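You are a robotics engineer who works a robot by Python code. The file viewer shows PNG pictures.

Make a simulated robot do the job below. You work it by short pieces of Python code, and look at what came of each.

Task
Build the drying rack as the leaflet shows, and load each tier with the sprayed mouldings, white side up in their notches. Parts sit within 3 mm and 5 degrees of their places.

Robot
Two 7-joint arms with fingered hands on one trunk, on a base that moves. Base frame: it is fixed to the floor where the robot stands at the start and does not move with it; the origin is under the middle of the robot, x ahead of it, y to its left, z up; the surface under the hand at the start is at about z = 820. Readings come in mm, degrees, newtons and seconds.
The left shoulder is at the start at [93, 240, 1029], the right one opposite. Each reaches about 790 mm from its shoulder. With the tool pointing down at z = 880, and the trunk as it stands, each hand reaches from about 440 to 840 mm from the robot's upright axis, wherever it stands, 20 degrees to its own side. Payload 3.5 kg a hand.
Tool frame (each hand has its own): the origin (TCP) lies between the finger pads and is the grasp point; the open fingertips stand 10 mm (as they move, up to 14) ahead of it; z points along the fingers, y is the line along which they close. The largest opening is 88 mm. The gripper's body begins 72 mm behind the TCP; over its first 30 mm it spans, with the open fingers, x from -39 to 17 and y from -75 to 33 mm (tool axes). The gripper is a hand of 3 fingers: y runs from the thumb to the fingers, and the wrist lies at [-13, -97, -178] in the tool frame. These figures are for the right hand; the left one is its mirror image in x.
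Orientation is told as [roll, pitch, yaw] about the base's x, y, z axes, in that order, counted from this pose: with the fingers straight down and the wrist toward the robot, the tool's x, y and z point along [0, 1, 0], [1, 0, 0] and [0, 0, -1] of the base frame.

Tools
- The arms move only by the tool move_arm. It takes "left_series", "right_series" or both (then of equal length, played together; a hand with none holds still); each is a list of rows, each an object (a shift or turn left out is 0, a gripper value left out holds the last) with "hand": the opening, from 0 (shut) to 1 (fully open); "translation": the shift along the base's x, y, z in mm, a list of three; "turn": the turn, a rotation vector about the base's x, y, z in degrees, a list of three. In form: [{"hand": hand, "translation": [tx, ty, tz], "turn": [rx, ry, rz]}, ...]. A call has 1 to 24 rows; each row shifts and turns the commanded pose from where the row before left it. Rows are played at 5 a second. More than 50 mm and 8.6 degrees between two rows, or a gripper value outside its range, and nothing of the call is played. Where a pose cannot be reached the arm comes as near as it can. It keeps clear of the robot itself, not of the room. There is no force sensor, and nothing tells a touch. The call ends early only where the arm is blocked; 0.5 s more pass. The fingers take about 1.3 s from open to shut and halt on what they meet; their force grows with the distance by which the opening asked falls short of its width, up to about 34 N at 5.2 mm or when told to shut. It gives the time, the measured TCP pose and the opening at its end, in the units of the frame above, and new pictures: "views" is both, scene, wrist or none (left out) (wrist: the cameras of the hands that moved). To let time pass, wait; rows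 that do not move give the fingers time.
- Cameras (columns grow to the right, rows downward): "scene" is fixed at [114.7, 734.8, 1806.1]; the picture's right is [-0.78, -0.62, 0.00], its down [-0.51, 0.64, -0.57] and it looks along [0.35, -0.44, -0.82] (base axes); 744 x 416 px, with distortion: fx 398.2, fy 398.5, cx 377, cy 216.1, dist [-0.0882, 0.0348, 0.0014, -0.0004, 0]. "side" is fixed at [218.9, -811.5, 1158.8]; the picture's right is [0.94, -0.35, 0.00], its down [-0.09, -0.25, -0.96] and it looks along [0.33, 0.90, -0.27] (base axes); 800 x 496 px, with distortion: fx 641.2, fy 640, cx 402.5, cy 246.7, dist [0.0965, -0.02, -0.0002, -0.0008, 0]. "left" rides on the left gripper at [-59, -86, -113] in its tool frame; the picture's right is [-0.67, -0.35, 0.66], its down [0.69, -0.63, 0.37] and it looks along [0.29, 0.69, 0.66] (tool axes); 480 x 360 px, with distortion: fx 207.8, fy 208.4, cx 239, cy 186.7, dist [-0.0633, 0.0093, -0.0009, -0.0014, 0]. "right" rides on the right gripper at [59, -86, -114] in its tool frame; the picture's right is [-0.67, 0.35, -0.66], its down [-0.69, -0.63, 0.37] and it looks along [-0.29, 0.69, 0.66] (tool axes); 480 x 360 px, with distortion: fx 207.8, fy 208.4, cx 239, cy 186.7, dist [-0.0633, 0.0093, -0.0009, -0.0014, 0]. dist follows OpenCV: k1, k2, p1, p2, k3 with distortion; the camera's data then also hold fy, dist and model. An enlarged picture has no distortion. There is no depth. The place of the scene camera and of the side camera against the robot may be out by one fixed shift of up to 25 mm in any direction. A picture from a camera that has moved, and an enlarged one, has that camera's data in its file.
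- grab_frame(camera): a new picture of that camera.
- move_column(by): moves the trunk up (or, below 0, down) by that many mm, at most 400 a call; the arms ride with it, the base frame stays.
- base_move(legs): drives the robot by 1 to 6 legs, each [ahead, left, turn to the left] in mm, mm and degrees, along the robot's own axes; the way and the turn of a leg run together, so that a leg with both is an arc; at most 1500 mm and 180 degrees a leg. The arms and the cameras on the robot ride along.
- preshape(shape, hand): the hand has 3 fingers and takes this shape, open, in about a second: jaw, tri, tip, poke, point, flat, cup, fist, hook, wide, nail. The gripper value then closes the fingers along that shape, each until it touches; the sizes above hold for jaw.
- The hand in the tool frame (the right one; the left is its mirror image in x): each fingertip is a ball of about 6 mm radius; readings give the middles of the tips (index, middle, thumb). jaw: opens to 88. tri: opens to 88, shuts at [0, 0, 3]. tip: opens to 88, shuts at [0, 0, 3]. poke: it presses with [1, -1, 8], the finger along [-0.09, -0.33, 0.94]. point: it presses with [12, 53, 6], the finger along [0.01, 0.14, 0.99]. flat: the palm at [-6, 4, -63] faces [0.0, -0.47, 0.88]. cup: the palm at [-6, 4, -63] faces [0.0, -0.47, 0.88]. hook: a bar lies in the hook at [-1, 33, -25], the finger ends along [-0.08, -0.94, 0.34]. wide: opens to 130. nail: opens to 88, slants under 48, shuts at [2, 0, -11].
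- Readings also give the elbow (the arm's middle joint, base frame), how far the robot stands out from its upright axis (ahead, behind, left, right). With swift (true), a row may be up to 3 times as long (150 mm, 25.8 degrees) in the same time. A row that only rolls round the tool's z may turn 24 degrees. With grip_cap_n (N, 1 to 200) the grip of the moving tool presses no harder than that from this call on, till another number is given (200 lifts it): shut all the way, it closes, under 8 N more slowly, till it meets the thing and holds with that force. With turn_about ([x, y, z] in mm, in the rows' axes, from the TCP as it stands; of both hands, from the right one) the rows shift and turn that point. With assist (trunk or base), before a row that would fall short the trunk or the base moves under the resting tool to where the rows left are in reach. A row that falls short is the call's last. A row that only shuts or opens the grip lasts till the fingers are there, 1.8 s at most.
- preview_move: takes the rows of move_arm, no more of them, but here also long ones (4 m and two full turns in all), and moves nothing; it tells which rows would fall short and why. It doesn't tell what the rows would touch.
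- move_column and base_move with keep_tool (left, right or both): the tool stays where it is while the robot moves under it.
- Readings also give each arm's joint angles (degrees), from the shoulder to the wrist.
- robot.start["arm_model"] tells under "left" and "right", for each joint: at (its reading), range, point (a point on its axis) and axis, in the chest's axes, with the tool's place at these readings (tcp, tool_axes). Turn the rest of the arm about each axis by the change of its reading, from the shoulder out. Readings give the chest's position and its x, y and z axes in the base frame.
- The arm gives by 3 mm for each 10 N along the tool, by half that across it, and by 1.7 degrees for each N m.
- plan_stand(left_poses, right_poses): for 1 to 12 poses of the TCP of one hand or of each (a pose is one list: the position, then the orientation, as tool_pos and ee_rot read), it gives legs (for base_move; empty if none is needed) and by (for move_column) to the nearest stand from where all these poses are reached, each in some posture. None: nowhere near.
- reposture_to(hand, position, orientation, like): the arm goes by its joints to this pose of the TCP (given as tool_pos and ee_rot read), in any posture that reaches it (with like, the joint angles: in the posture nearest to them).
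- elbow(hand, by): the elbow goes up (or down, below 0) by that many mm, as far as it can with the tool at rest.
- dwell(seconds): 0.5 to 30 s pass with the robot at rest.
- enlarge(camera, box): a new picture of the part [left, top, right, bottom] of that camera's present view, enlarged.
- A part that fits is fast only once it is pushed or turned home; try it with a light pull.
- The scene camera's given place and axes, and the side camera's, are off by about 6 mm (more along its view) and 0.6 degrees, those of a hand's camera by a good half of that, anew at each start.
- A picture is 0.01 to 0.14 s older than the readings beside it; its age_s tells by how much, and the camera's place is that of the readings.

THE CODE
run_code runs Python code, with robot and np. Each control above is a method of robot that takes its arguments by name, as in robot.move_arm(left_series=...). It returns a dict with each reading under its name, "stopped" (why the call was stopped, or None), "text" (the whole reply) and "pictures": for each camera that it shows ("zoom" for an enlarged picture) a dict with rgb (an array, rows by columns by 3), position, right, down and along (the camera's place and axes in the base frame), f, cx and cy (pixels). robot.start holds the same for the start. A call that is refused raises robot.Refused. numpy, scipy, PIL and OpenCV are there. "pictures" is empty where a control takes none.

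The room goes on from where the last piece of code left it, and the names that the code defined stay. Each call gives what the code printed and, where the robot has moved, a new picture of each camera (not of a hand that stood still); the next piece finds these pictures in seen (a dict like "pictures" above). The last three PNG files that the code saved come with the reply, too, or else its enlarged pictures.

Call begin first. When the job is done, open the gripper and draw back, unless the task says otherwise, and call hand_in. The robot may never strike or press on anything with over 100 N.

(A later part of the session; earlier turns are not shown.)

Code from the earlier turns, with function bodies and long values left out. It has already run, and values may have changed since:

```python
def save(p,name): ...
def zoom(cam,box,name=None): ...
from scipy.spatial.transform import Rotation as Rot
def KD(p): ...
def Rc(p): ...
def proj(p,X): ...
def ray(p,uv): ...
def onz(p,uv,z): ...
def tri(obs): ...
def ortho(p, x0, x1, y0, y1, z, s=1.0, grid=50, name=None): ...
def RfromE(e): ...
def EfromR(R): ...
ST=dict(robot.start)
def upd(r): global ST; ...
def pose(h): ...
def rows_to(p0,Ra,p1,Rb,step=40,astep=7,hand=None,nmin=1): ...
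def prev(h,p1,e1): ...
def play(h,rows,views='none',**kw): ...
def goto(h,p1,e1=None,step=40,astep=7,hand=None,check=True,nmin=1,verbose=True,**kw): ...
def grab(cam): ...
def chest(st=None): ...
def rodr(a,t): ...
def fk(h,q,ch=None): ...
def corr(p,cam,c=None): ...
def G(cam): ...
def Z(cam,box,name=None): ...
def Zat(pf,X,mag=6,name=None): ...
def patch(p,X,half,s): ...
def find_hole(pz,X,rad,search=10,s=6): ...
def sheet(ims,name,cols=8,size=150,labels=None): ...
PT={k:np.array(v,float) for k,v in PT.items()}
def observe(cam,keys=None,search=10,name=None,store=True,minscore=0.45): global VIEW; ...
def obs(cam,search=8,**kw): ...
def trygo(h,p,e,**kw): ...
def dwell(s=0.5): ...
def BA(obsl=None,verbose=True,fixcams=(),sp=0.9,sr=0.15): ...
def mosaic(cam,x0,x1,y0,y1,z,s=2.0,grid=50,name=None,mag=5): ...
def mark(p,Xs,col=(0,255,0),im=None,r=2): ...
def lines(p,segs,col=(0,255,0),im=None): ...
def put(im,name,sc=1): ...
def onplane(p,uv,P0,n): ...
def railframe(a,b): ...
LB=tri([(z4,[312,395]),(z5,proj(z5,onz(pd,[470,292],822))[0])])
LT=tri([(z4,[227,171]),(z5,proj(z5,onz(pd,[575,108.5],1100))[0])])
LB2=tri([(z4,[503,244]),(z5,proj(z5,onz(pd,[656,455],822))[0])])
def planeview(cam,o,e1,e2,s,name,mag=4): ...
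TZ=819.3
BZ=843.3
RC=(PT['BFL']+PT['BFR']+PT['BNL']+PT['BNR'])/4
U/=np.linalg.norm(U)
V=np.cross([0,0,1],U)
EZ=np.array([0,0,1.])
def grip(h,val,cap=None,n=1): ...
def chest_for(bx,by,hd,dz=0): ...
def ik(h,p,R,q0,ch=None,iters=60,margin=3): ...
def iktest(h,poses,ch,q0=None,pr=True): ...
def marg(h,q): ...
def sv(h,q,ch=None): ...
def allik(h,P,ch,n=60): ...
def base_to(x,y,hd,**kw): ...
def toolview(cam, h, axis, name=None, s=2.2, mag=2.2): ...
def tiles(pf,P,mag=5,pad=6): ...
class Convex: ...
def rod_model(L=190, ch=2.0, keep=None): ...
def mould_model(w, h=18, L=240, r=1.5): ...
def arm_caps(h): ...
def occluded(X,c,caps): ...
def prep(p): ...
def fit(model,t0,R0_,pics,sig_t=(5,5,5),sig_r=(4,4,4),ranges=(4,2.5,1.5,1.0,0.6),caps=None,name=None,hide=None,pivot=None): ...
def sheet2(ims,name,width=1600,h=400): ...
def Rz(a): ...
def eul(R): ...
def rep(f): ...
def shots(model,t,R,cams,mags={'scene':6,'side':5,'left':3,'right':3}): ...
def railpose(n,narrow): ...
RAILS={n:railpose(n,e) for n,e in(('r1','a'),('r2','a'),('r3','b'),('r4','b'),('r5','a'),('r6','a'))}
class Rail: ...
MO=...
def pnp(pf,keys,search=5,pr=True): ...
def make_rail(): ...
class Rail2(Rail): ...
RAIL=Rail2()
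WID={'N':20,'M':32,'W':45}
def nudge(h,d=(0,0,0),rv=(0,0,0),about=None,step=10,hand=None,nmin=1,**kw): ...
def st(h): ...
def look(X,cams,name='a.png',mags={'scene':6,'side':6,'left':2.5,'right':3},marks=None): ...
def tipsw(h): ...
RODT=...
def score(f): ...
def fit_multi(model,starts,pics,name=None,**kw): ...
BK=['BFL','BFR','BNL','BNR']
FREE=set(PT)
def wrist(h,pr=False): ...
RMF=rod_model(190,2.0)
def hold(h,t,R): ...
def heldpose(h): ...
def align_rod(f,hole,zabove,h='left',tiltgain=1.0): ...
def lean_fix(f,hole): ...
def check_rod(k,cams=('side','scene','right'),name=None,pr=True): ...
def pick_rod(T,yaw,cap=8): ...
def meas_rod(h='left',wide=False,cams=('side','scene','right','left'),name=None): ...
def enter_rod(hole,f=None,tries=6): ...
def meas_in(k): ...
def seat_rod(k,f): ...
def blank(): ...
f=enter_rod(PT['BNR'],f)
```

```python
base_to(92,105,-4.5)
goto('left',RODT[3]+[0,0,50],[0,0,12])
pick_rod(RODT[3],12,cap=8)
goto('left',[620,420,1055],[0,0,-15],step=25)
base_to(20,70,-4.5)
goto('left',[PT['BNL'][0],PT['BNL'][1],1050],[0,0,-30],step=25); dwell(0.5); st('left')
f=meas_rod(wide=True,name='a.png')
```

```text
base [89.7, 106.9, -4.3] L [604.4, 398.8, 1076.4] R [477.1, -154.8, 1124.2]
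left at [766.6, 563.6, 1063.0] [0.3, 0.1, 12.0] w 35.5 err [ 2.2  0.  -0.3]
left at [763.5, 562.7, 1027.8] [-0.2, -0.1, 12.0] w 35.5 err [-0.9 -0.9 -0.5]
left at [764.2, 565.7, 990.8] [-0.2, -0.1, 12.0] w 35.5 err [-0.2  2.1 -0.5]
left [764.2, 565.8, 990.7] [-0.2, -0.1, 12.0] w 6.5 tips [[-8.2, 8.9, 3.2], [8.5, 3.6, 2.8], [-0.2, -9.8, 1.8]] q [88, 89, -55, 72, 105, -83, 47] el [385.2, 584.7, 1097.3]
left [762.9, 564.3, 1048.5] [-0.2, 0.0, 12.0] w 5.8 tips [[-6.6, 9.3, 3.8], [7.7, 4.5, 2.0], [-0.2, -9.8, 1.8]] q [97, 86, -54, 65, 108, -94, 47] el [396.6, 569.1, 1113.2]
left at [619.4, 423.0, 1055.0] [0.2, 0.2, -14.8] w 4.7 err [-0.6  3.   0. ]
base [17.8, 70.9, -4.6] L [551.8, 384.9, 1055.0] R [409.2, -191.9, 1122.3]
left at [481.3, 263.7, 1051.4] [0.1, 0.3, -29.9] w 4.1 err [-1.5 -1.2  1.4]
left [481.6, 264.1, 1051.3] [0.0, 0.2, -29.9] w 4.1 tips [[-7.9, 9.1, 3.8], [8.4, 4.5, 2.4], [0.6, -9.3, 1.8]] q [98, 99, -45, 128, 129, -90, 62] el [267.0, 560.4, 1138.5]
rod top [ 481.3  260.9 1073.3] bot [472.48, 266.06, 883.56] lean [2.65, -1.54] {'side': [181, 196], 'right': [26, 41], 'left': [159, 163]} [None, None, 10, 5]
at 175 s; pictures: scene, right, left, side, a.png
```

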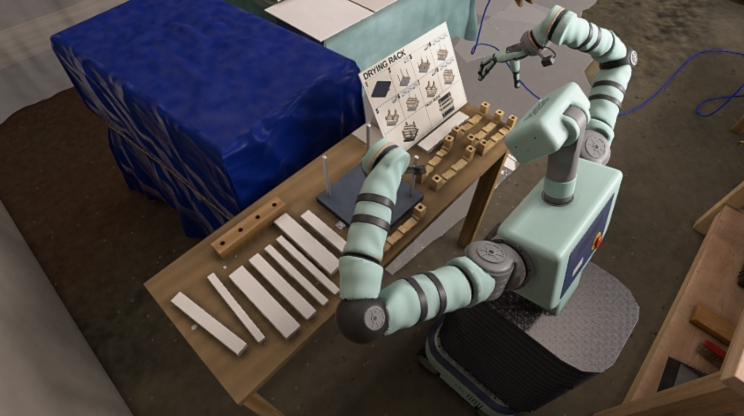

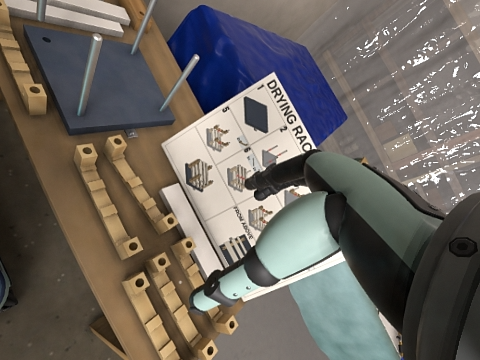

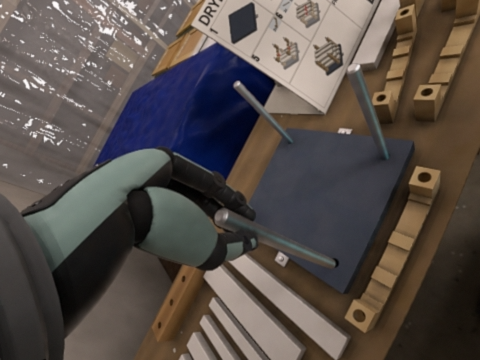

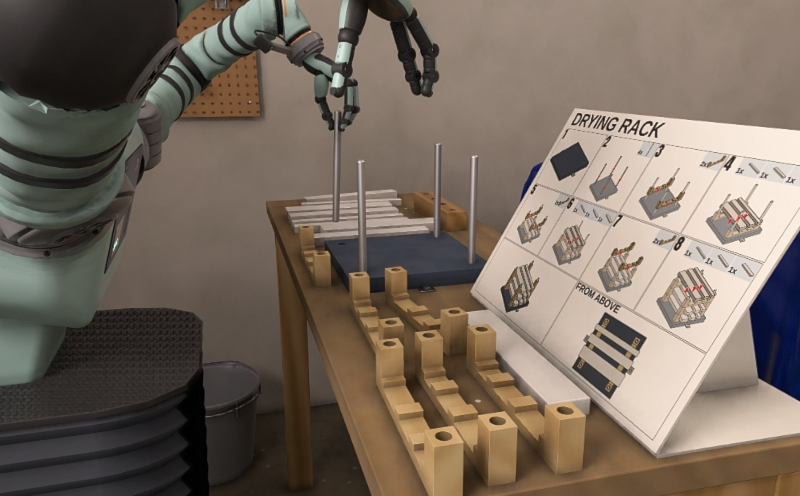

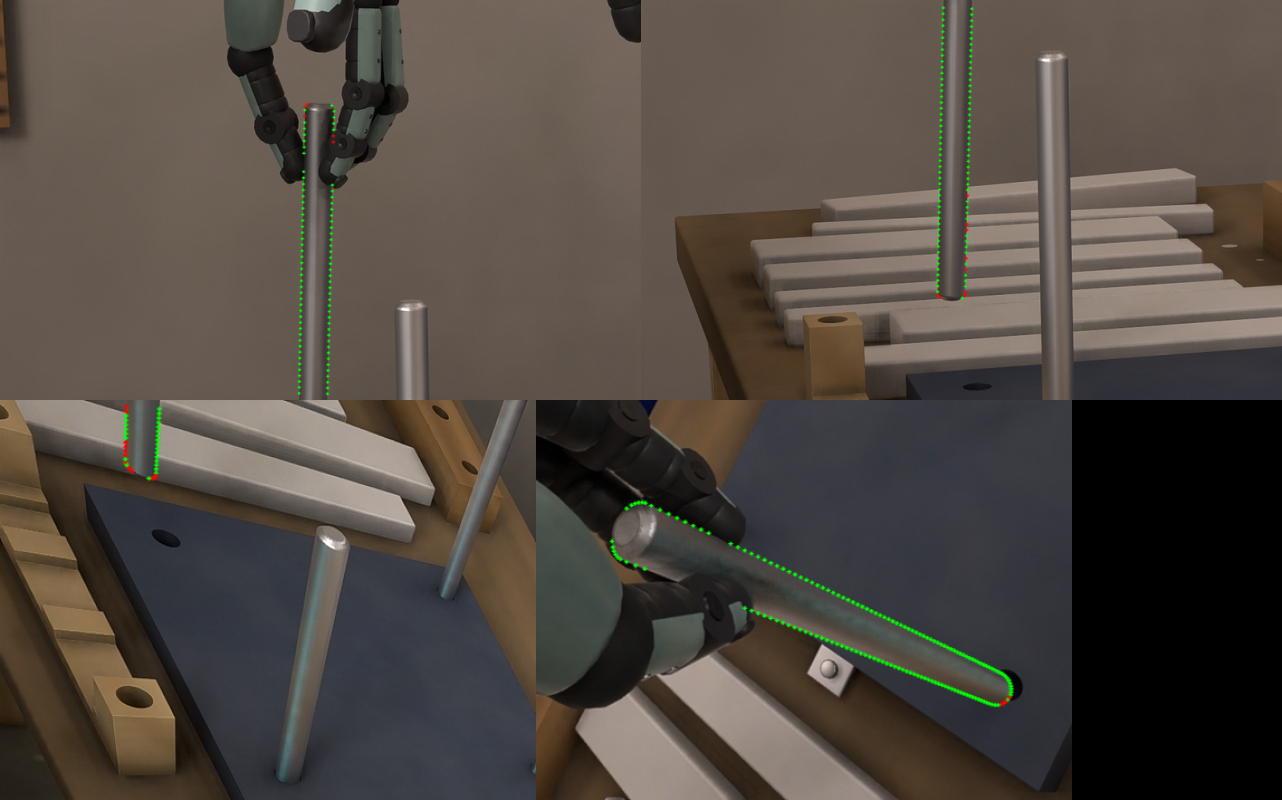

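```python
align_rod(f,PT['BNL'],7); f=meas_rod(wide=True)
f=enter_rod(PT['BNL'],f); assert f is not None
seat_rod('BNL',f)
goto('left',[500,500,1080],[0,0,-30])
for k in BK: check_rod(k,cams=('side','scene'))
upd(robot.preshape(shape='jaw',hand='left'))
pl=wrist('left',True)
# relocate mouldings while they are in view
MM={k:mould_model(w,18) for k,w in WID.items()}
MOP={}
for n,(x,y,a,w) in MO.items():
    t=np.array([x,y,TZ]); m=MM[n[0]]
    f=fit(m,t,Rz(a),shots(m,t,Rz(a),['scene',pl] if n!='W3' else ['scene','side',wrist('right')]),sig_t=(5,5,.01),sig_r=(.01,.01,3)); MOP[n]=(f['t'],f['R']); print(n,f['t'],round(eul(f['R'])[2],2),f['st'])
blank()
```

```text
rod top [ 481.7  264.8 1041.1] bot [481.93, 265.26, 851.06] lean [-0.06, -0.13] {'side': [119, 197], 'right': [53, 71], 'left': [143, 162]} [None, None, 10, 4]
rod top [ 483.1  264.4 1036.9] bot [483.65, 264.85, 846.94] lean [-0.17, -0.14] {'side': [161, 200], 'right': [69, 75], 'left': [147, 162]} [None, None, 10, 4]
rod top [ 481.8  265.  1027.7] bot [482.29, 265.14, 837.69] lean [-0.14, -0.05] {'side': [173, 189], 'right': [56, 64], 'left': [138, 142]} [None, None, 9, 4]
entered
rod top [ 483.4  264.6 1020. ] bot [482.28, 265.15, 830.02] lean [0.33, -0.17] {'side': [175, 183], 'right': [54, 65], 'left': [132, 136]} [None, None, 9, 4]
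rod top [ 482.4  264.5 1014.5] bot [482.25, 265.14, 824.47] lean [0.05, -0.21] {'side': [166, 180], 'right': [61, 65], 'left': [127, 131]} [None, None, 9, 4]
rod top [ 482.4  265.3 1013.2] bot [482.36, 264.99, 823.17] lean [0.02, 0.1] {'side': [168, 183], 'right': [59, 65], 'left': [128, 133]} [None, None, 9, 4]
left at [499.4, 500.7, 1079.3] [-0.1, 0.2, -30.2] w 34.1 err [-0.6  0.7 -0.7]
BFL top-hole [0.01, 0.38, 170.17] foot [-0.01, 0.18] {'side': [178, 193], 'scene': [127, 150]}
BFR top-hole [-0.03, 0.18, 170.33] foot [0.0, 0.11] {'side': [161, 175], 'scene': [110, 146]}
BNL top-hole [-0.09, 0.19, 170.19] foot [-0.1, 0.03] {'side': [183, 188], 'scene': [132, 150]}
BNR top-hole [-0.1, -0.05, 170.38] foot [-0.15, -0.08] {'side': [165, 171], 'scene': [137, 150]}
pnp left ['r1a'] shift [-1.1 -0.4  0.2] rot [-0.01, -0.05, 0.0] res 0.0
M1 [556.4 348.8 819.3] -4.41 {'scene': [70, 126], 'left': [253, 283]}
W1 [599.  405.9 819.3] -4.62 {'left': [156, 196]}
N1 [556.  454.5 819.3] -4.52 {'left': [276, 283]}
N2 [559.2 495.3 819.3] -4.48 {'scene': [78, 109], 'left': [283, 291]}
M2 [562.9 542.3 819.3] -4.52 {'scene': [219, 265], 'left': [311, 329]}
W2 [567.5 601.3 819.3] -4.42 {'scene': [257, 265], 'left': [72, 292]}
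N3 [611.1 658.3 819.3] -7.29 {'scene': [240, 246], 'left': [9, 40]}
M3 [631.9 729.5 819.3] 5.21 {'scene': [283, 284], 'left': [0, 8]}
W3 [ 551.5 -216.4  819.3] 85.57 {'scene': [156, 196], 'side': [250, 445], 'right': [182, 285]}
at 186 s; pictures: scene, left, side, a.png
```

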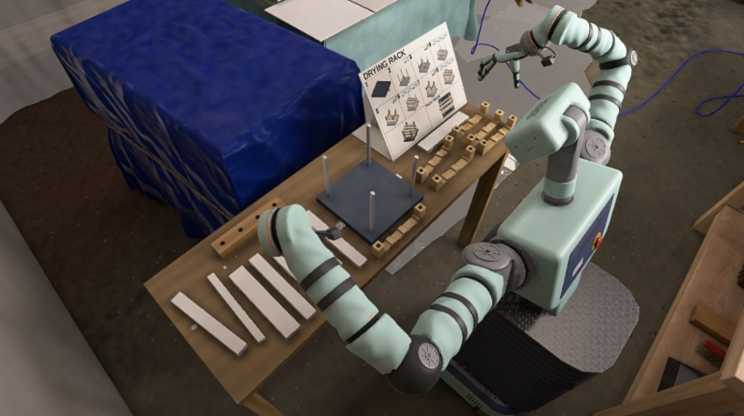

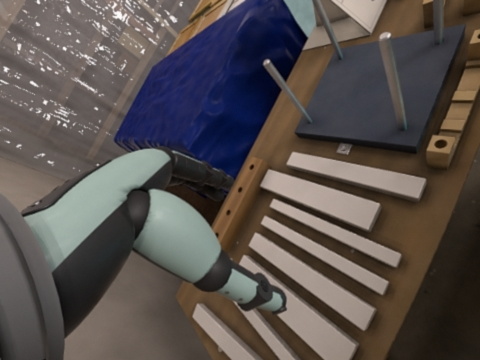

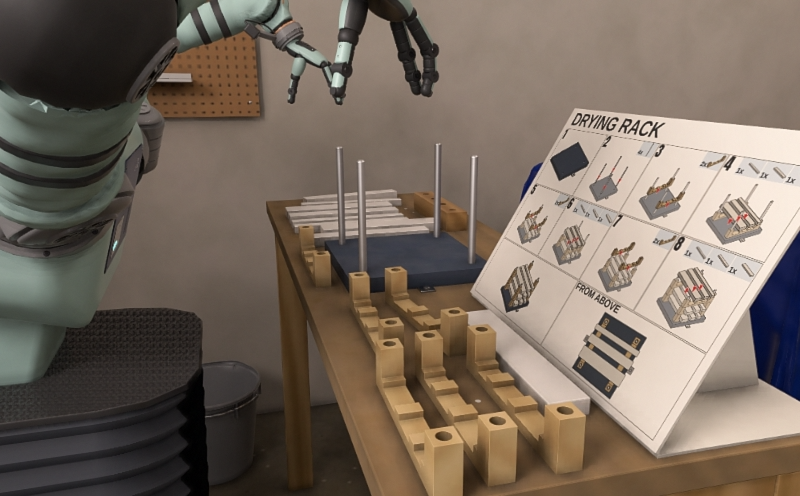

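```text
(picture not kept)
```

```python
LEAF=(LT[0].copy(),(LB2[0]-LB[0]).copy(),(LB[0]-LT[0]).copy())
def caps_from(h,p,R,sh,el):
    sg=-1 if h=='left' else 1; T=lambda v:p+R@(np.array(v,float)*[sg,1,1]); w=T([-13,-97,-178])
    return [('upper',sh,el,52),('fore',el,w,39),('wrist',w,T([-13,-66,-136]),38),('flange',T([-13,-62,-131]),T([-13,-50,-115]),32),('palm',T([-10,-45,-105]),T([-3,15,-68]),22),
            ('cam',T([61,-92,-119]),T([64,-99,-127]),16),('brk',T([62,-90,-118]),T([0,-60,-120]),7),('fing',T([-2,22,-63]),T([-2,36,-30]),17),('thumb',T([3,-30,-75]),T([3,-34,-40]),15)]
def seg_pts(a,b,n=14): return np.linspace(a,b,n)
def clearance(h,p,R,sh,el):
    best=(1e9,'','')
    o,e1,e2=LEAF
    for nm,a,b,r in caps_from(h,p,R,sh,el):
        P=seg_pts(a,b,24 if nm in('upper','fore') else 8)
        for k in BK:
            c=PT[k]; d=np.hypot(np.hypot(P[:,0]-c[0],P[:,1]-c[1])-0,np.maximum(P[:,2]-1009,0)).min()-r-6
            if d<best[0]: best=(d,nm,k)
        u=np.clip((P-o)@e1/(e1@e1),0,1);v=np.clip((P-o)@e2/(e2@e2),0,1); d=np.linalg.norm(P-o-u[:,None]*e1-v[:,None]*e2,axis=1).min()-r
        if d<best[0]: best=(d,nm,'leaflet')
        if nm in('upper','fore'):
            s=P@U; d=np.hypot(np.maximum(370-s,0),np.maximum(P[:,2]-870,0)).min()-r
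            if d<best[0]: best=(d,nm,'table')
    return best
def clr_now(h):
    p,R=pose(h); pts=fk(h,ST[h+'_joint angles'])[2]; c=clearance(h,p,R,pts[1],np.array(ST[h+'_elbow'])); return (round(float(c[0]),1),)+c[1:]
def simpath(h,poses,ch=None,q0=None,start=None,pr=True):
    ch=ch or chest(); q=np.array(ST[h+'_joint angles'] if q0 is None else q0,float); p0,Ra=fk(h,q,ch)[:2]; worst=(1e9,'',''); werr=0
    for P in poses:
        p1=np.array(P[:3],float); Rb=RfromE(P[3:]) if len(P)==6 else P[3]; rv=Rot.from_matrix(Rb@Ra.T).as_rotvec(); n=int(max(1,np.linalg.norm(p1-p0)/20,np.degrees(np.linalg.norm(rv))/5)); w=(1e9,'','');em=0;mm=999
        for i in range(1,n+1):
            p=p0+(p1-p0)*i/n; R=Rot.from_rotvec(rv*i/n).as_matrix()@Ra; q,e,pts=ik(h,p,R,q,ch,iters=15); c=clearance(h,p,R,pts[1],pts[3]); em=max(em,e); mm=min(mm,marg(h,q))
            if c[0]<w[0]: w=c
        if pr: print('  ',np.round(p1).astype(int).tolist(),int(EfromR(Rb)[2]),'err %.0f marg %.0f'%(em,mm),'clr %.0f %s %s'%w,np.round(q).astype(int).tolist(),'el',np.round(pts[3]).astype(int).tolist())
        if w[0]<worst[0]: worst=w
        werr=max(werr,em); p0,Ra=p1,Rb
    return worst,werr,q
def go(h,p1,e1=None,minclr=8,chunk=120,step=35,**kw):
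    p1=np.array(p1,float); Rb=pose(h)[1] if e1 is None else(e1 if np.shape(e1)==(3,3) else RfromE(e1))
    p0,Ra=pose(h); rv=Rot.from_matrix(Rb@Ra.T).as_rotvec(); n=int(max(1,np.ceil(np.linalg.norm(p1-p0)/chunk),np.ceil(np.degrees(np.linalg.norm(rv))/35)))
    t=robot.preview_move(**{h+'_series':rows_to(p0,Ra,p1,Rb,1e4,1e3,None,16)})
    if t.get(h+' hand would fall short'): raise RuntimeError('PREVIEW '+t['text'][:300])
    for i in range(1,n+1):
        w,err,_=simpath(h,[list(p1)+[Rb]],pr=False)
        if w[0]<min(minclr,clr_now(h)[0]-1): raise RuntimeError('CLEARANCE %s at chunk %d/%d'%(w,i,n))
        pa=p0+(p1-p0)*(i-1)/n; Rr=Rot.from_rotvec(rv*(i-1)/n).as_matrix()@Ra; pb=p0+(p1-p0)*i/n; Rq=Rot.from_rotvec(rv*i/n).as_matrix()@Ra
        r=play(h,rows_to(pa,Rr,pb,Rq,step,6,kw.get('hand')))
        if r.get('stopped'): raise RuntimeError('stopped')
    print(h,'at',ST[h+'_tool_pos'],ST[h+'_ee_rot'],'clr',clr_now(h),'el',np.round(ST[h+'_elbow']).astype(int).tolist(),'q',np.round(ST[h+'_joint angles']).astype(int).tolist())
print(ST['chest position'],ST['chest axes'])
r=upd(robot.move_column(by=120)); print(ST['chest position'],ST['chest axes'],ST['trunk travel left (down, up)']); st('left');st('right')
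```

```text
[75.2, 67.1, 1038.7] [[0.9556, -0.0769, -0.2843], [0.0801, 0.9968, -0.0005], [0.2835, -0.0223, 0.9587]]
[25.5, 70.7, 1168.1] [[0.9895, -0.0796, -0.1203], [0.0801, 0.9968, -0.0005], [0.12, -0.0091, 0.9927]] [-245.0, 209.0]
left [501.2, 500.1, 1196.5] [0.2, 0.2, -30.1] w 81.9 tips [[-5.0, 49.0, 2.7], [8.3, 50.4, 3.4], [-0.2, -50.0, 0.8]] q [61, 109, -35, 89, 146, -88, 7] el [155.1, 580.4, 1276.7]
right [407.7, -190.3, 1243.4] [0.3, 0.3, 20.0] w 87.5 tips [[4.6, 49.4, 2.1], [-8.6, 49.5, 2.7], [-0.2, -50.2, 1.3]] q [100, 91, -48, 117, 137, -100, 64] el [158.9, -432.4, 1288.8]
at 189 s; pictures: scene, right, left, side
```

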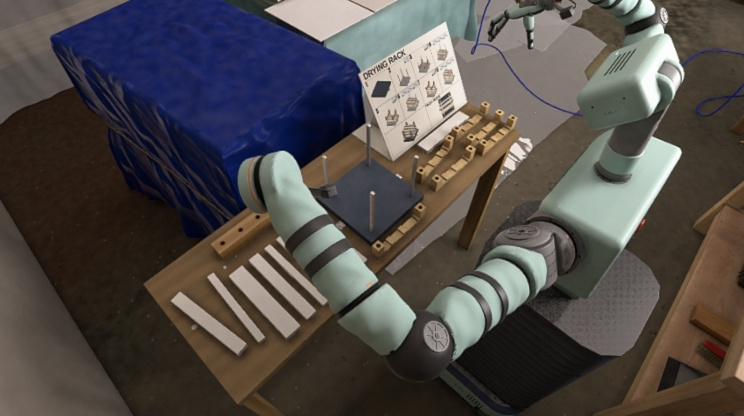

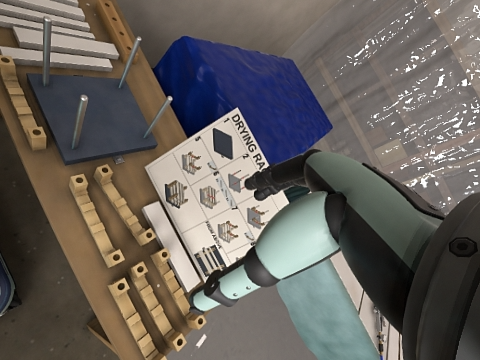

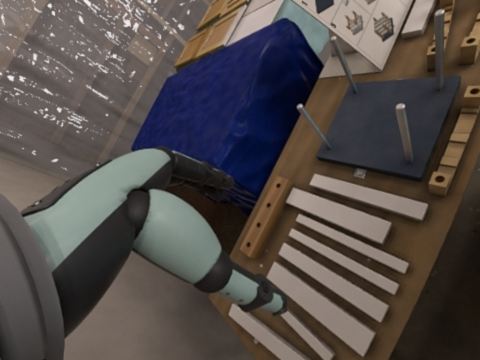

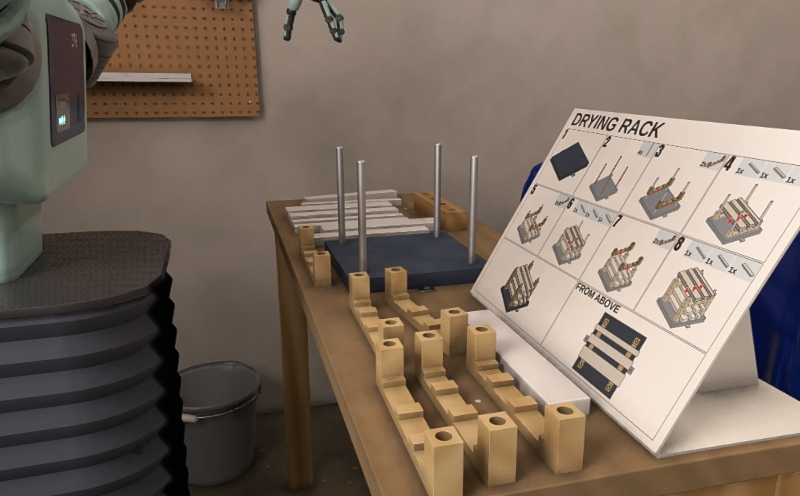

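```python
LS=RC+85*V; RS=RC-85*V
print(LS,RS,{n:(t.round(1).tolist(),round(eul(R)[2],1)) for n,(t,R) in RAILS.items()})
for b in((20,-60,-4.5),(60,-60,-4.5),(20,-150,-4.5)):
    ch=chest_for(*b); print(b)
    simpath('left',[[520,200,1100,0,0,-10],[440,-79,1060,0,0,-5],[430,-79,828,0,0,-5],[430,-79,1040,0,0,-5],[520,150,1060,0,0,-60],[570,258,1040,0,0,-94.5],[570,258,852,0,0,-94.5]],ch)
for b in((20,70,-4.5),(70,100,-4.5),(80,200,-4.5)):
    ch=chest_for(*b); print('R',b)
    simpath('right',[[497,-74,1060,0,0,3],[497,-74,828,0,0,3],[497,-74,1040,0,0,3],[557,89,1040,0,0,85.5],[557,89,852,0,0,85.5]],ch)
```

```text
[570.3 258.2 843.3] [557.1  88.7 843.3] {'r1': ([421.0, 217.7, 819.3], np.float64(85.4)), 'r2': ([430.3, -78.7, 819.3], np.float64(85.0)), 'r3': ([497.3, -74.5, 819.3], np.float64(-87.1)), 'r4': ([393.9, -307.2, 819.3], np.float64(-95.5)), 'r5': ([441.5, -301.8, 819.3], np.float64(85.5)), 'r6': ([501.2, -306.4, 819.3], np.float64(85.5))}
(20, -60, -4.5)
   [520, 200, 1100] -9 err 0 marg 22 clr 124 thumb BNL [67, 90, -41, 119, 104, -86, 70] el [235, 437, 1225]
   [440, -79, 1060] -5 err 0 marg 15 clr 94 fing BNR [100, 42, -70, 122, 104, -118, 139] el [396, 225, 1235]
   [430, -79, 828] -5 err 0 marg 20 clr 68 fore BNR [72, 31, -87, 114, 61, -107, 138] el [381, 219, 1068]
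   [430, -79, 1040] -5 err 0 marg 19 clr 71 upper BNL [97, 41, -71, 125, 102, -120, 143] el [399, 222, 1220]
   [520, 150, 1060] -59 err 0 marg 14 clr 64 thumb BNR [54, 74, -27, 107, 123, -86, 12] el [275, 417, 1147]
   [570, 258, 1040] -94 err 0 marg 11 clr 79 thumb BNL [63, 66, -30, 66, 153, -123, -31] el [314, 383, 1143]
   [570, 258, 852] -94 err 0 marg 14 clr 49 fore BNL [47, 52, -26, 57, 131, -108, -55] el [304, 357, 1047]
(60, -60, -4.5)
   [520, 200, 1100] -9 err 0 marg 16 clr 124 thumb BNL [62, 97, -37, 128, 106, -83, 73] el [244, 447, 1239]
   [440, -79, 1060] -5 err 0 marg 7 clr 94 fing BNR [103, 41, -71, 129, 109, -122, 150] el [436, 214, 1249]
   [430, -79, 828] -5 err 0 marg 14 clr 43 upper BNL [73, 29, -91, 120, 64, -114, 148] el [422, 209, 1068]
   [430, -79, 1040] -5 err 0 marg 13 clr 48 upper BNL [100, 39, -72, 131, 108, -124, 154] el [440, 209, 1232]
   [520, 150, 1060] -59 err 0 marg 7 clr 64 thumb BNR [45, 75, -17, 116, 123, -89, 18] el [293, 429, 1133]
   [570, 258, 1040] -94 err 0 marg 11 clr 79 thumb BNL [52, 69, -21, 79, 153, -122, -26] el [323, 408, 1127]
   [570, 258, 852] -94 err 0 marg 14 clr 52 flange BFL [36, 53, -16, 72, 129, -110, -47] el [304, 378, 1023]
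(20, -150, -4.5)
   [520, 200, 1100] -9 err 0 marg 22 clr 124 thumb BNL [56, 104, -39, 112, 111, -70, 47] el [173, 363, 1254]
   [440, -79, 1060] -5 err 0 marg 9 clr 94 fing BNR [90, 59, -62, 134, 103, -117, 131] el [364, 228, 1218]
   [430, -79, 828] -5 err 0 marg 8 clr 90 fore BNR [59, 48, -79, 126, 53, -103, 126] el [337, 226, 1051]
   [430, -79, 1040] -5 err 0 marg 7 clr 91 fore BNR [86, 58, -63, 137, 101, -119, 134] el [366, 227, 1201]
   [520, 150, 1060] -59 err 0 marg 7 clr 64 thumb BNR [45, 84, -22, 100, 134, -85, -6] el [229, 355, 1167]
   [570, 258, 1040] -94 err 0 marg 4 clr 79 thumb BNL [67, 68, -33, 47, 160, -137, -39] el [315, 294, 1161]
   [570, 258, 852] -94 err 0 marg 7 clr 19 fore BNL [54, 54, -27, 33, 136, -118, -69] el [321, 263, 1074]
R (20, 70, -4.5)
   [497, -74, 1060] 3 err 0 marg 20 clr 171 thumb BNR [92, 60, -68, 119, 94, -96, 104] el [298, -360, 1226]
   [497, -74, 828] 3 err 0 marg 24 clr 57 fing leaflet [66, 48, -79, 110, 53, -80, 104] el [293, -347, 1081]
   [497, -74, 1040] 3 err 0 marg 24 clr 68 fing leaflet [89, 59, -68, 120, 90, -95, 104] el [300, -361, 1212]
   [557, 89, 1040] 85 err 0 marg 26 clr 82 fing BFR [88, 25, -53, 67, 122, -87, -9] el [366, -209, 1155]
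   [557, 89, 852] 85 err 0 marg 39 clr 52 flange BFR [71, 16, -56, 57, 108, -72, -28] el [342, -191, 1053]
R (70, 100, -4.5)
   [497, -74, 1060] 3 err 0 marg 12 clr 171 thumb BNR [90, 70, -66, 132, 96, -97, 107] el [312, -365, 1233]
   [497, -74, 828] 3 err 0 marg 11 clr 57 fing leaflet [61, 56, -79, 122, 49, -83, 108] el [311, -354, 1083]
   [497, -74, 1040] 3 err 0 marg 11 clr 68 fing leaflet [87, 69, -67, 132, 91, -96, 108] el [315, -366, 1220]
   [557, 89, 1040] 85 err 0 marg 13 clr 82 fing BFR [84, 36, -55, 87, 122, -83, -1] el [402, -238, 1152]
   [557, 89, 852] 85 err 0 marg 44 clr 52 flange BFR [65, 28, -59, 79, 104, -70, -18] el [374, -225, 1042]
R (80, 200, -4.5)
   [497, -74, 1060] 3 err 0 marg 11 clr 171 thumb BNR [78, 90, -59, 133, 95, -82, 85] el [226, -320, 1237]
   [497, -74, 828] 3 err 0 marg 9 clr 57 fing leaflet [49, 73, -70, 124, 45, -66, 93] el [246, -312, 1107]
   [497, -74, 1040] 3 err 0 marg 9 clr 68 fing leaflet [76, 89, -60, 134, 90, -80, 86] el [228, -321, 1230]
   [557, 89, 1040] 85 err 0 marg 11 clr 82 fing BFR [80, 52, -55, 95, 131, -83, -10] el [372, -217, 1164]
   [557, 89, 852] 85 err 0 marg 36 clr 52 flange BFR [61, 43, -59, 88, 112, -69, -26] el [352, -203, 1056]
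at 189 s; pictures: none, as the robot has not moved
```

```python
def meas(h,model,cams=('side','scene','right','left'),name=None,wide=False,hide=None,t=None,R=None,sig_t=(4,4,4),sig_r=(4,4,4),pr=True):
    if t is None: t,R=heldpose(h)
    cs=[c if isinstance(c,dict) else wrist(c) if c in('left','right') else G(c) for c in cams]; cs=[c for c in cs if c.get('n',1)>0]
    pics=shots(model,t,R,cs); starts=[(t,R)]
    if wide:
        for ax in np.eye(3):
            for a in(-2.5,2.5): starts.append((t,R@Rot.from_rotvec(ax*a*(2 if ax[0] else 1),degrees=True).as_matrix()))
    f=fit_multi(model,starts,pics,name=name,sig_t=sig_t,sig_r=sig_r,hide=hide)
    if h: hold(h,f['t'],f['R'])
    if pr: print('  fit',f['t'].round(2).tolist(),'rpy',eul(f['R']).round(2).tolist(),'sd',f['sd'].round(2).tolist(),f['st'],[c.get('n') for c in cs])
    return f
def align(h,f,t,R,rotgain=1.0,step=10):
    rv=Rot.from_matrix(R@f['R'].T).as_rotvec(degrees=True)*rotgain; Q=Rot.from_rotvec(rv,degrees=True).as_matrix(); p,_=pose(h)
    return nudge(h,np.array(t)+Q@(p-f['t'])-p,rv,step=step)
upd(robot.preshape(shape='tri',hand='right'))
go('left',[470,520,1130],[0,0,-30])
t,R=RAILS['r3']; yaw=eul(R)[2]+90
go('right',[t[0],t[1],1060],[0,0,yaw],hand=40/88)
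go('right',[t[0],t[1],TZ+45],[0,0,yaw]); st('right')
pf=wrist('right',True)
look(t+[0,0,20],['side','scene','right'],marks=tipsw('right'),mags={'side':5,'scene':6,'right':2})
```

```text
left at [468.4, 520.8, 1131.3] [0.2, 0.2, -29.7] clr (261.4, 'fing', 'BNL') el [103, 572, 1308] q [54, 122, -49, 100, 153, -65, -14]
right at [499.6, -76.4, 1060.3] [-0.2, 0.0, 3.1] clr (170.5, 'fing', 'leaflet') el [296, -359, 1226] q [92, 61, -68, 119, 94, -96, 102]
right at [495.7, -73.9, 863.6] [-0.3, 0.3, 2.6] clr (76.0, 'fing', 'leaflet') el [296, -352, 1101] q [69, 51, -77, 114, 59, -84, 105]
right [495.7, -73.9, 863.6] [-0.3, 0.3, 2.6] w 39.9 tips [[6.8, 25.9, 4.2], [-7.9, 26.4, 3.1], [0.0, -26.8, 1.9]] q [69, 51, -77, 114, 59, -84, 105] el [295.5, -351.9, 1101.4]
pnp right ['r2a', 'r3a', 'r3b', 'r6a'] shift [ 0.4 -0.8  0.9] rot [-0.04, 0.21, -0.03] res 0.46
at 200 s; pictures: scene, right, left, side, a.png
```

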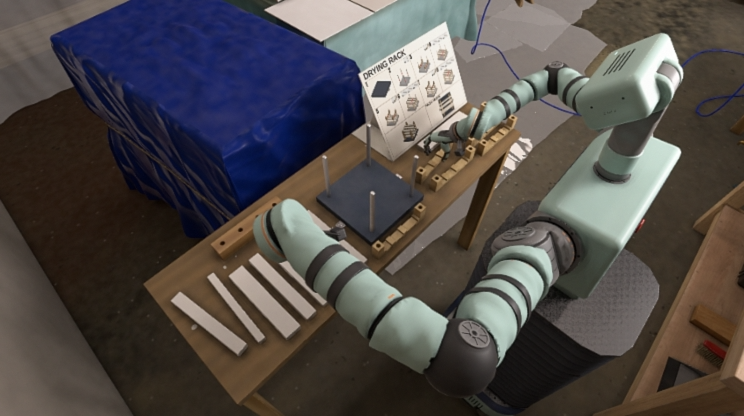

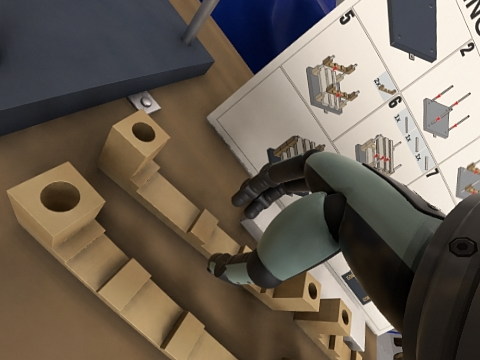

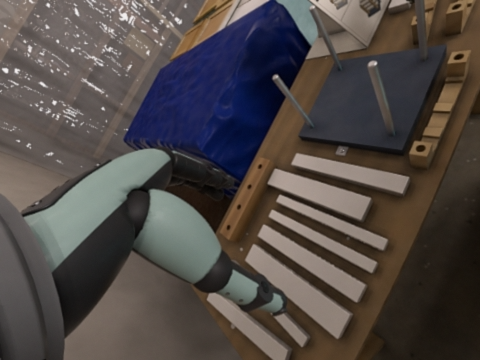

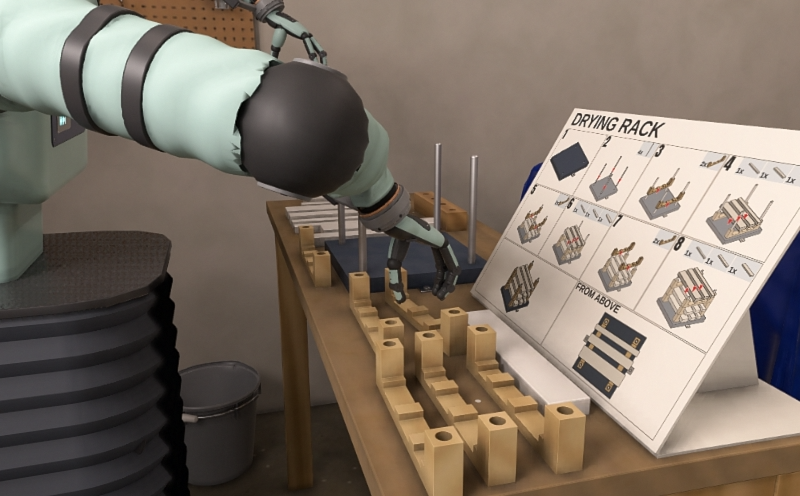

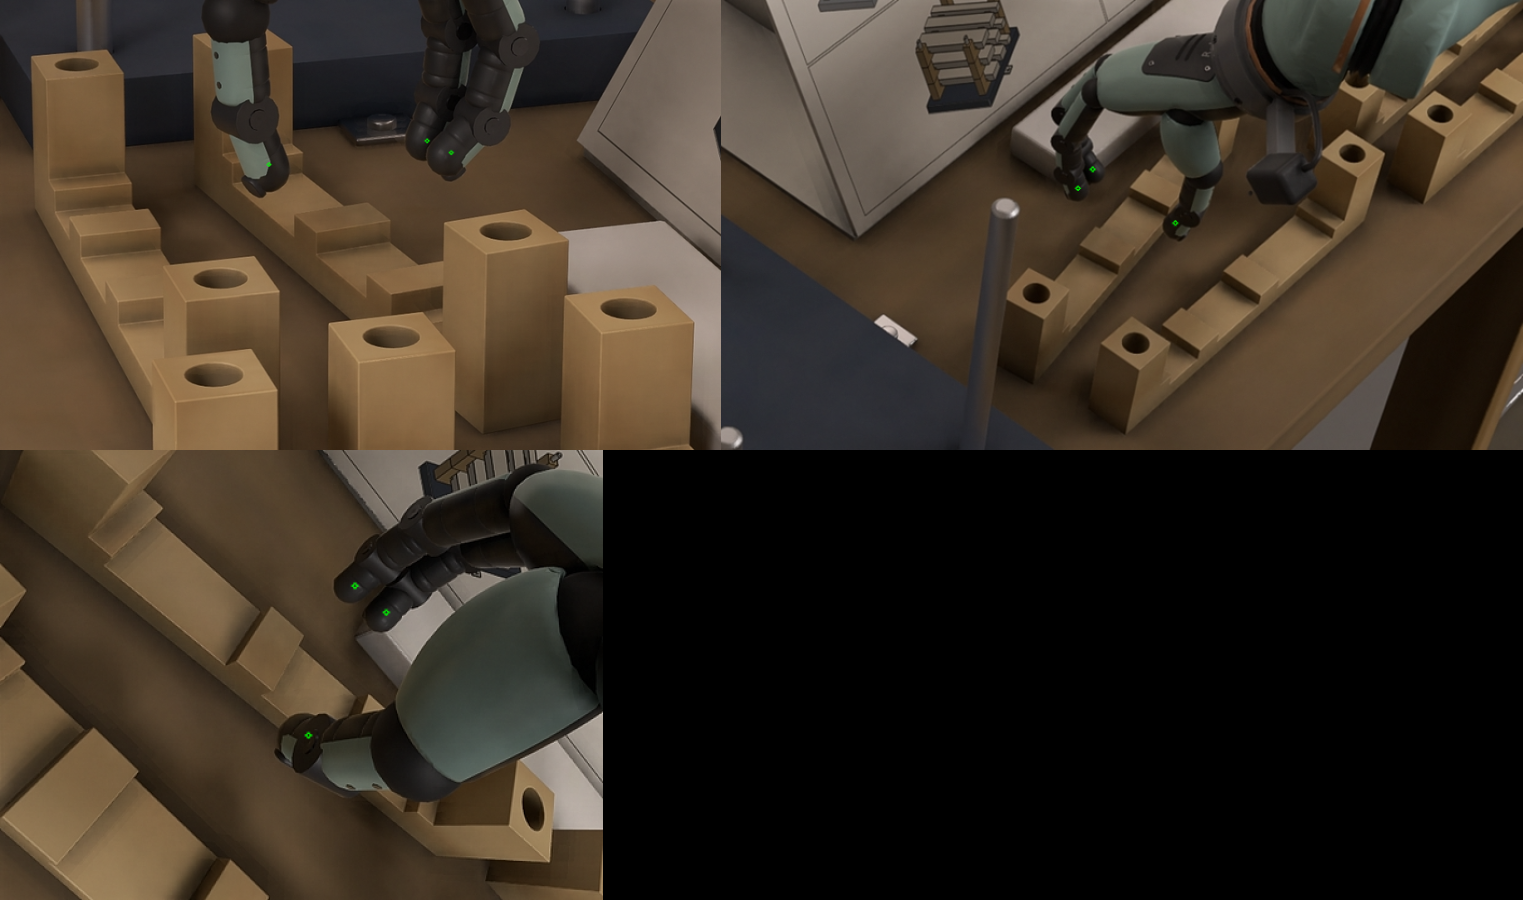

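```python
def truepose(h,pr=False):
    # tool pose from the readings, averaged with the wrist camera's fix on the holes
    p,R=pose(h); pf=wrist(h,pr)
    if pf['n']>=2:
        raw=pf['raw']; Rraw=Rot.from_matrix(Rc(raw)).as_matrix(); c0=corr(raw,h)
        camT=np.array([59*(1 if h=='right' else -1),-86,-113.5]); off=np.array(c0['position'])-np.array(raw['position'])
        p2=np.array(pf['position'])-off-R@camT; return 0.5*(p+p2),R
    return p,R
p,Rt=truepose('right'); print(p)
tg=np.array([t[0],t[1],TZ+11]); rv=Rot.from_matrix(RfromE([0,0,yaw])@Rt.T).as_rotvec(degrees=True)
nudge('right',[tg[0]-p[0],tg[1]-p[1],-15],rv*0.7); nudge('right',[0,0,tg[2]-p[2]+15],step=6); st('right')
look(t+[0,0,10],['side','right'],'b.png',mags={'side':6,'scene':6,'right':3})
grip('right',0,cap=15); dwell(0.5); st('right'); hold('right',t,R)
FREE-={'r3a','r3b'}
f=meas('right',RAIL,cams=('side','scene','right'))
nudge('right',[0,0,40],step=8); dwell(0.5); st('right')
f=meas('right',RAIL,cams=('side','scene','right'),wide=True,name='a.png')
```

```text
[495.6 -74.2 863.7]
right [498.0, -74.4, 830.2] [0.0, -0.1, 2.6] w 39.9 tips [[8.4, 25.5, 3.5], [-7.9, 26.4, 3.1], [0.0, -26.8, 1.9]] q [65, 49, -78, 111, 53, -80, 104] el [289.7, -351.4, 1081.5]
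right [497.8, -74.6, 830.1] [0.0, -0.1, 2.6] w 18.3 tips [[7.1, 13.2, 2.7], [-8.2, 13.9, 2.7], [0.2, -18.7, 2.2]] q [65, 49, -78, 111, 53, -80, 104] el [290.0, -350.4, 1083.6]
  fit [494.36, -74.78, 819.33] rpy [-0.06, 0.01, -86.44] sd [0.06, 0.06, 0.05, 0.04, 0.1, 0.03] {'side': [311, 454], 'scene': [248, 377], 'right': [208, 371]} [None, None, 1]
right [497.4, -72.5, 869.7] [0.0, 0.0, 2.6] w 18.1 tips [[7.1, 13.2, 2.7], [-8.2, 13.9, 2.7], [0.2, -18.7, 2.2]] q [69, 51, -75, 115, 60, -85, 105] el [293.6, -352.7, 1103.9]
  fit [494.44, -73.79, 859.25] rpy [-0.36, -0.3, -86.57] sd [0.06, 0.07, 0.05, 0.04, 0.11, 0.03] {'side': [305, 465], 'scene': [257, 381], 'right': [130, 363]} [None, None, 1]
at 211 s; pictures: scene, right, side, b.png, a.png
```

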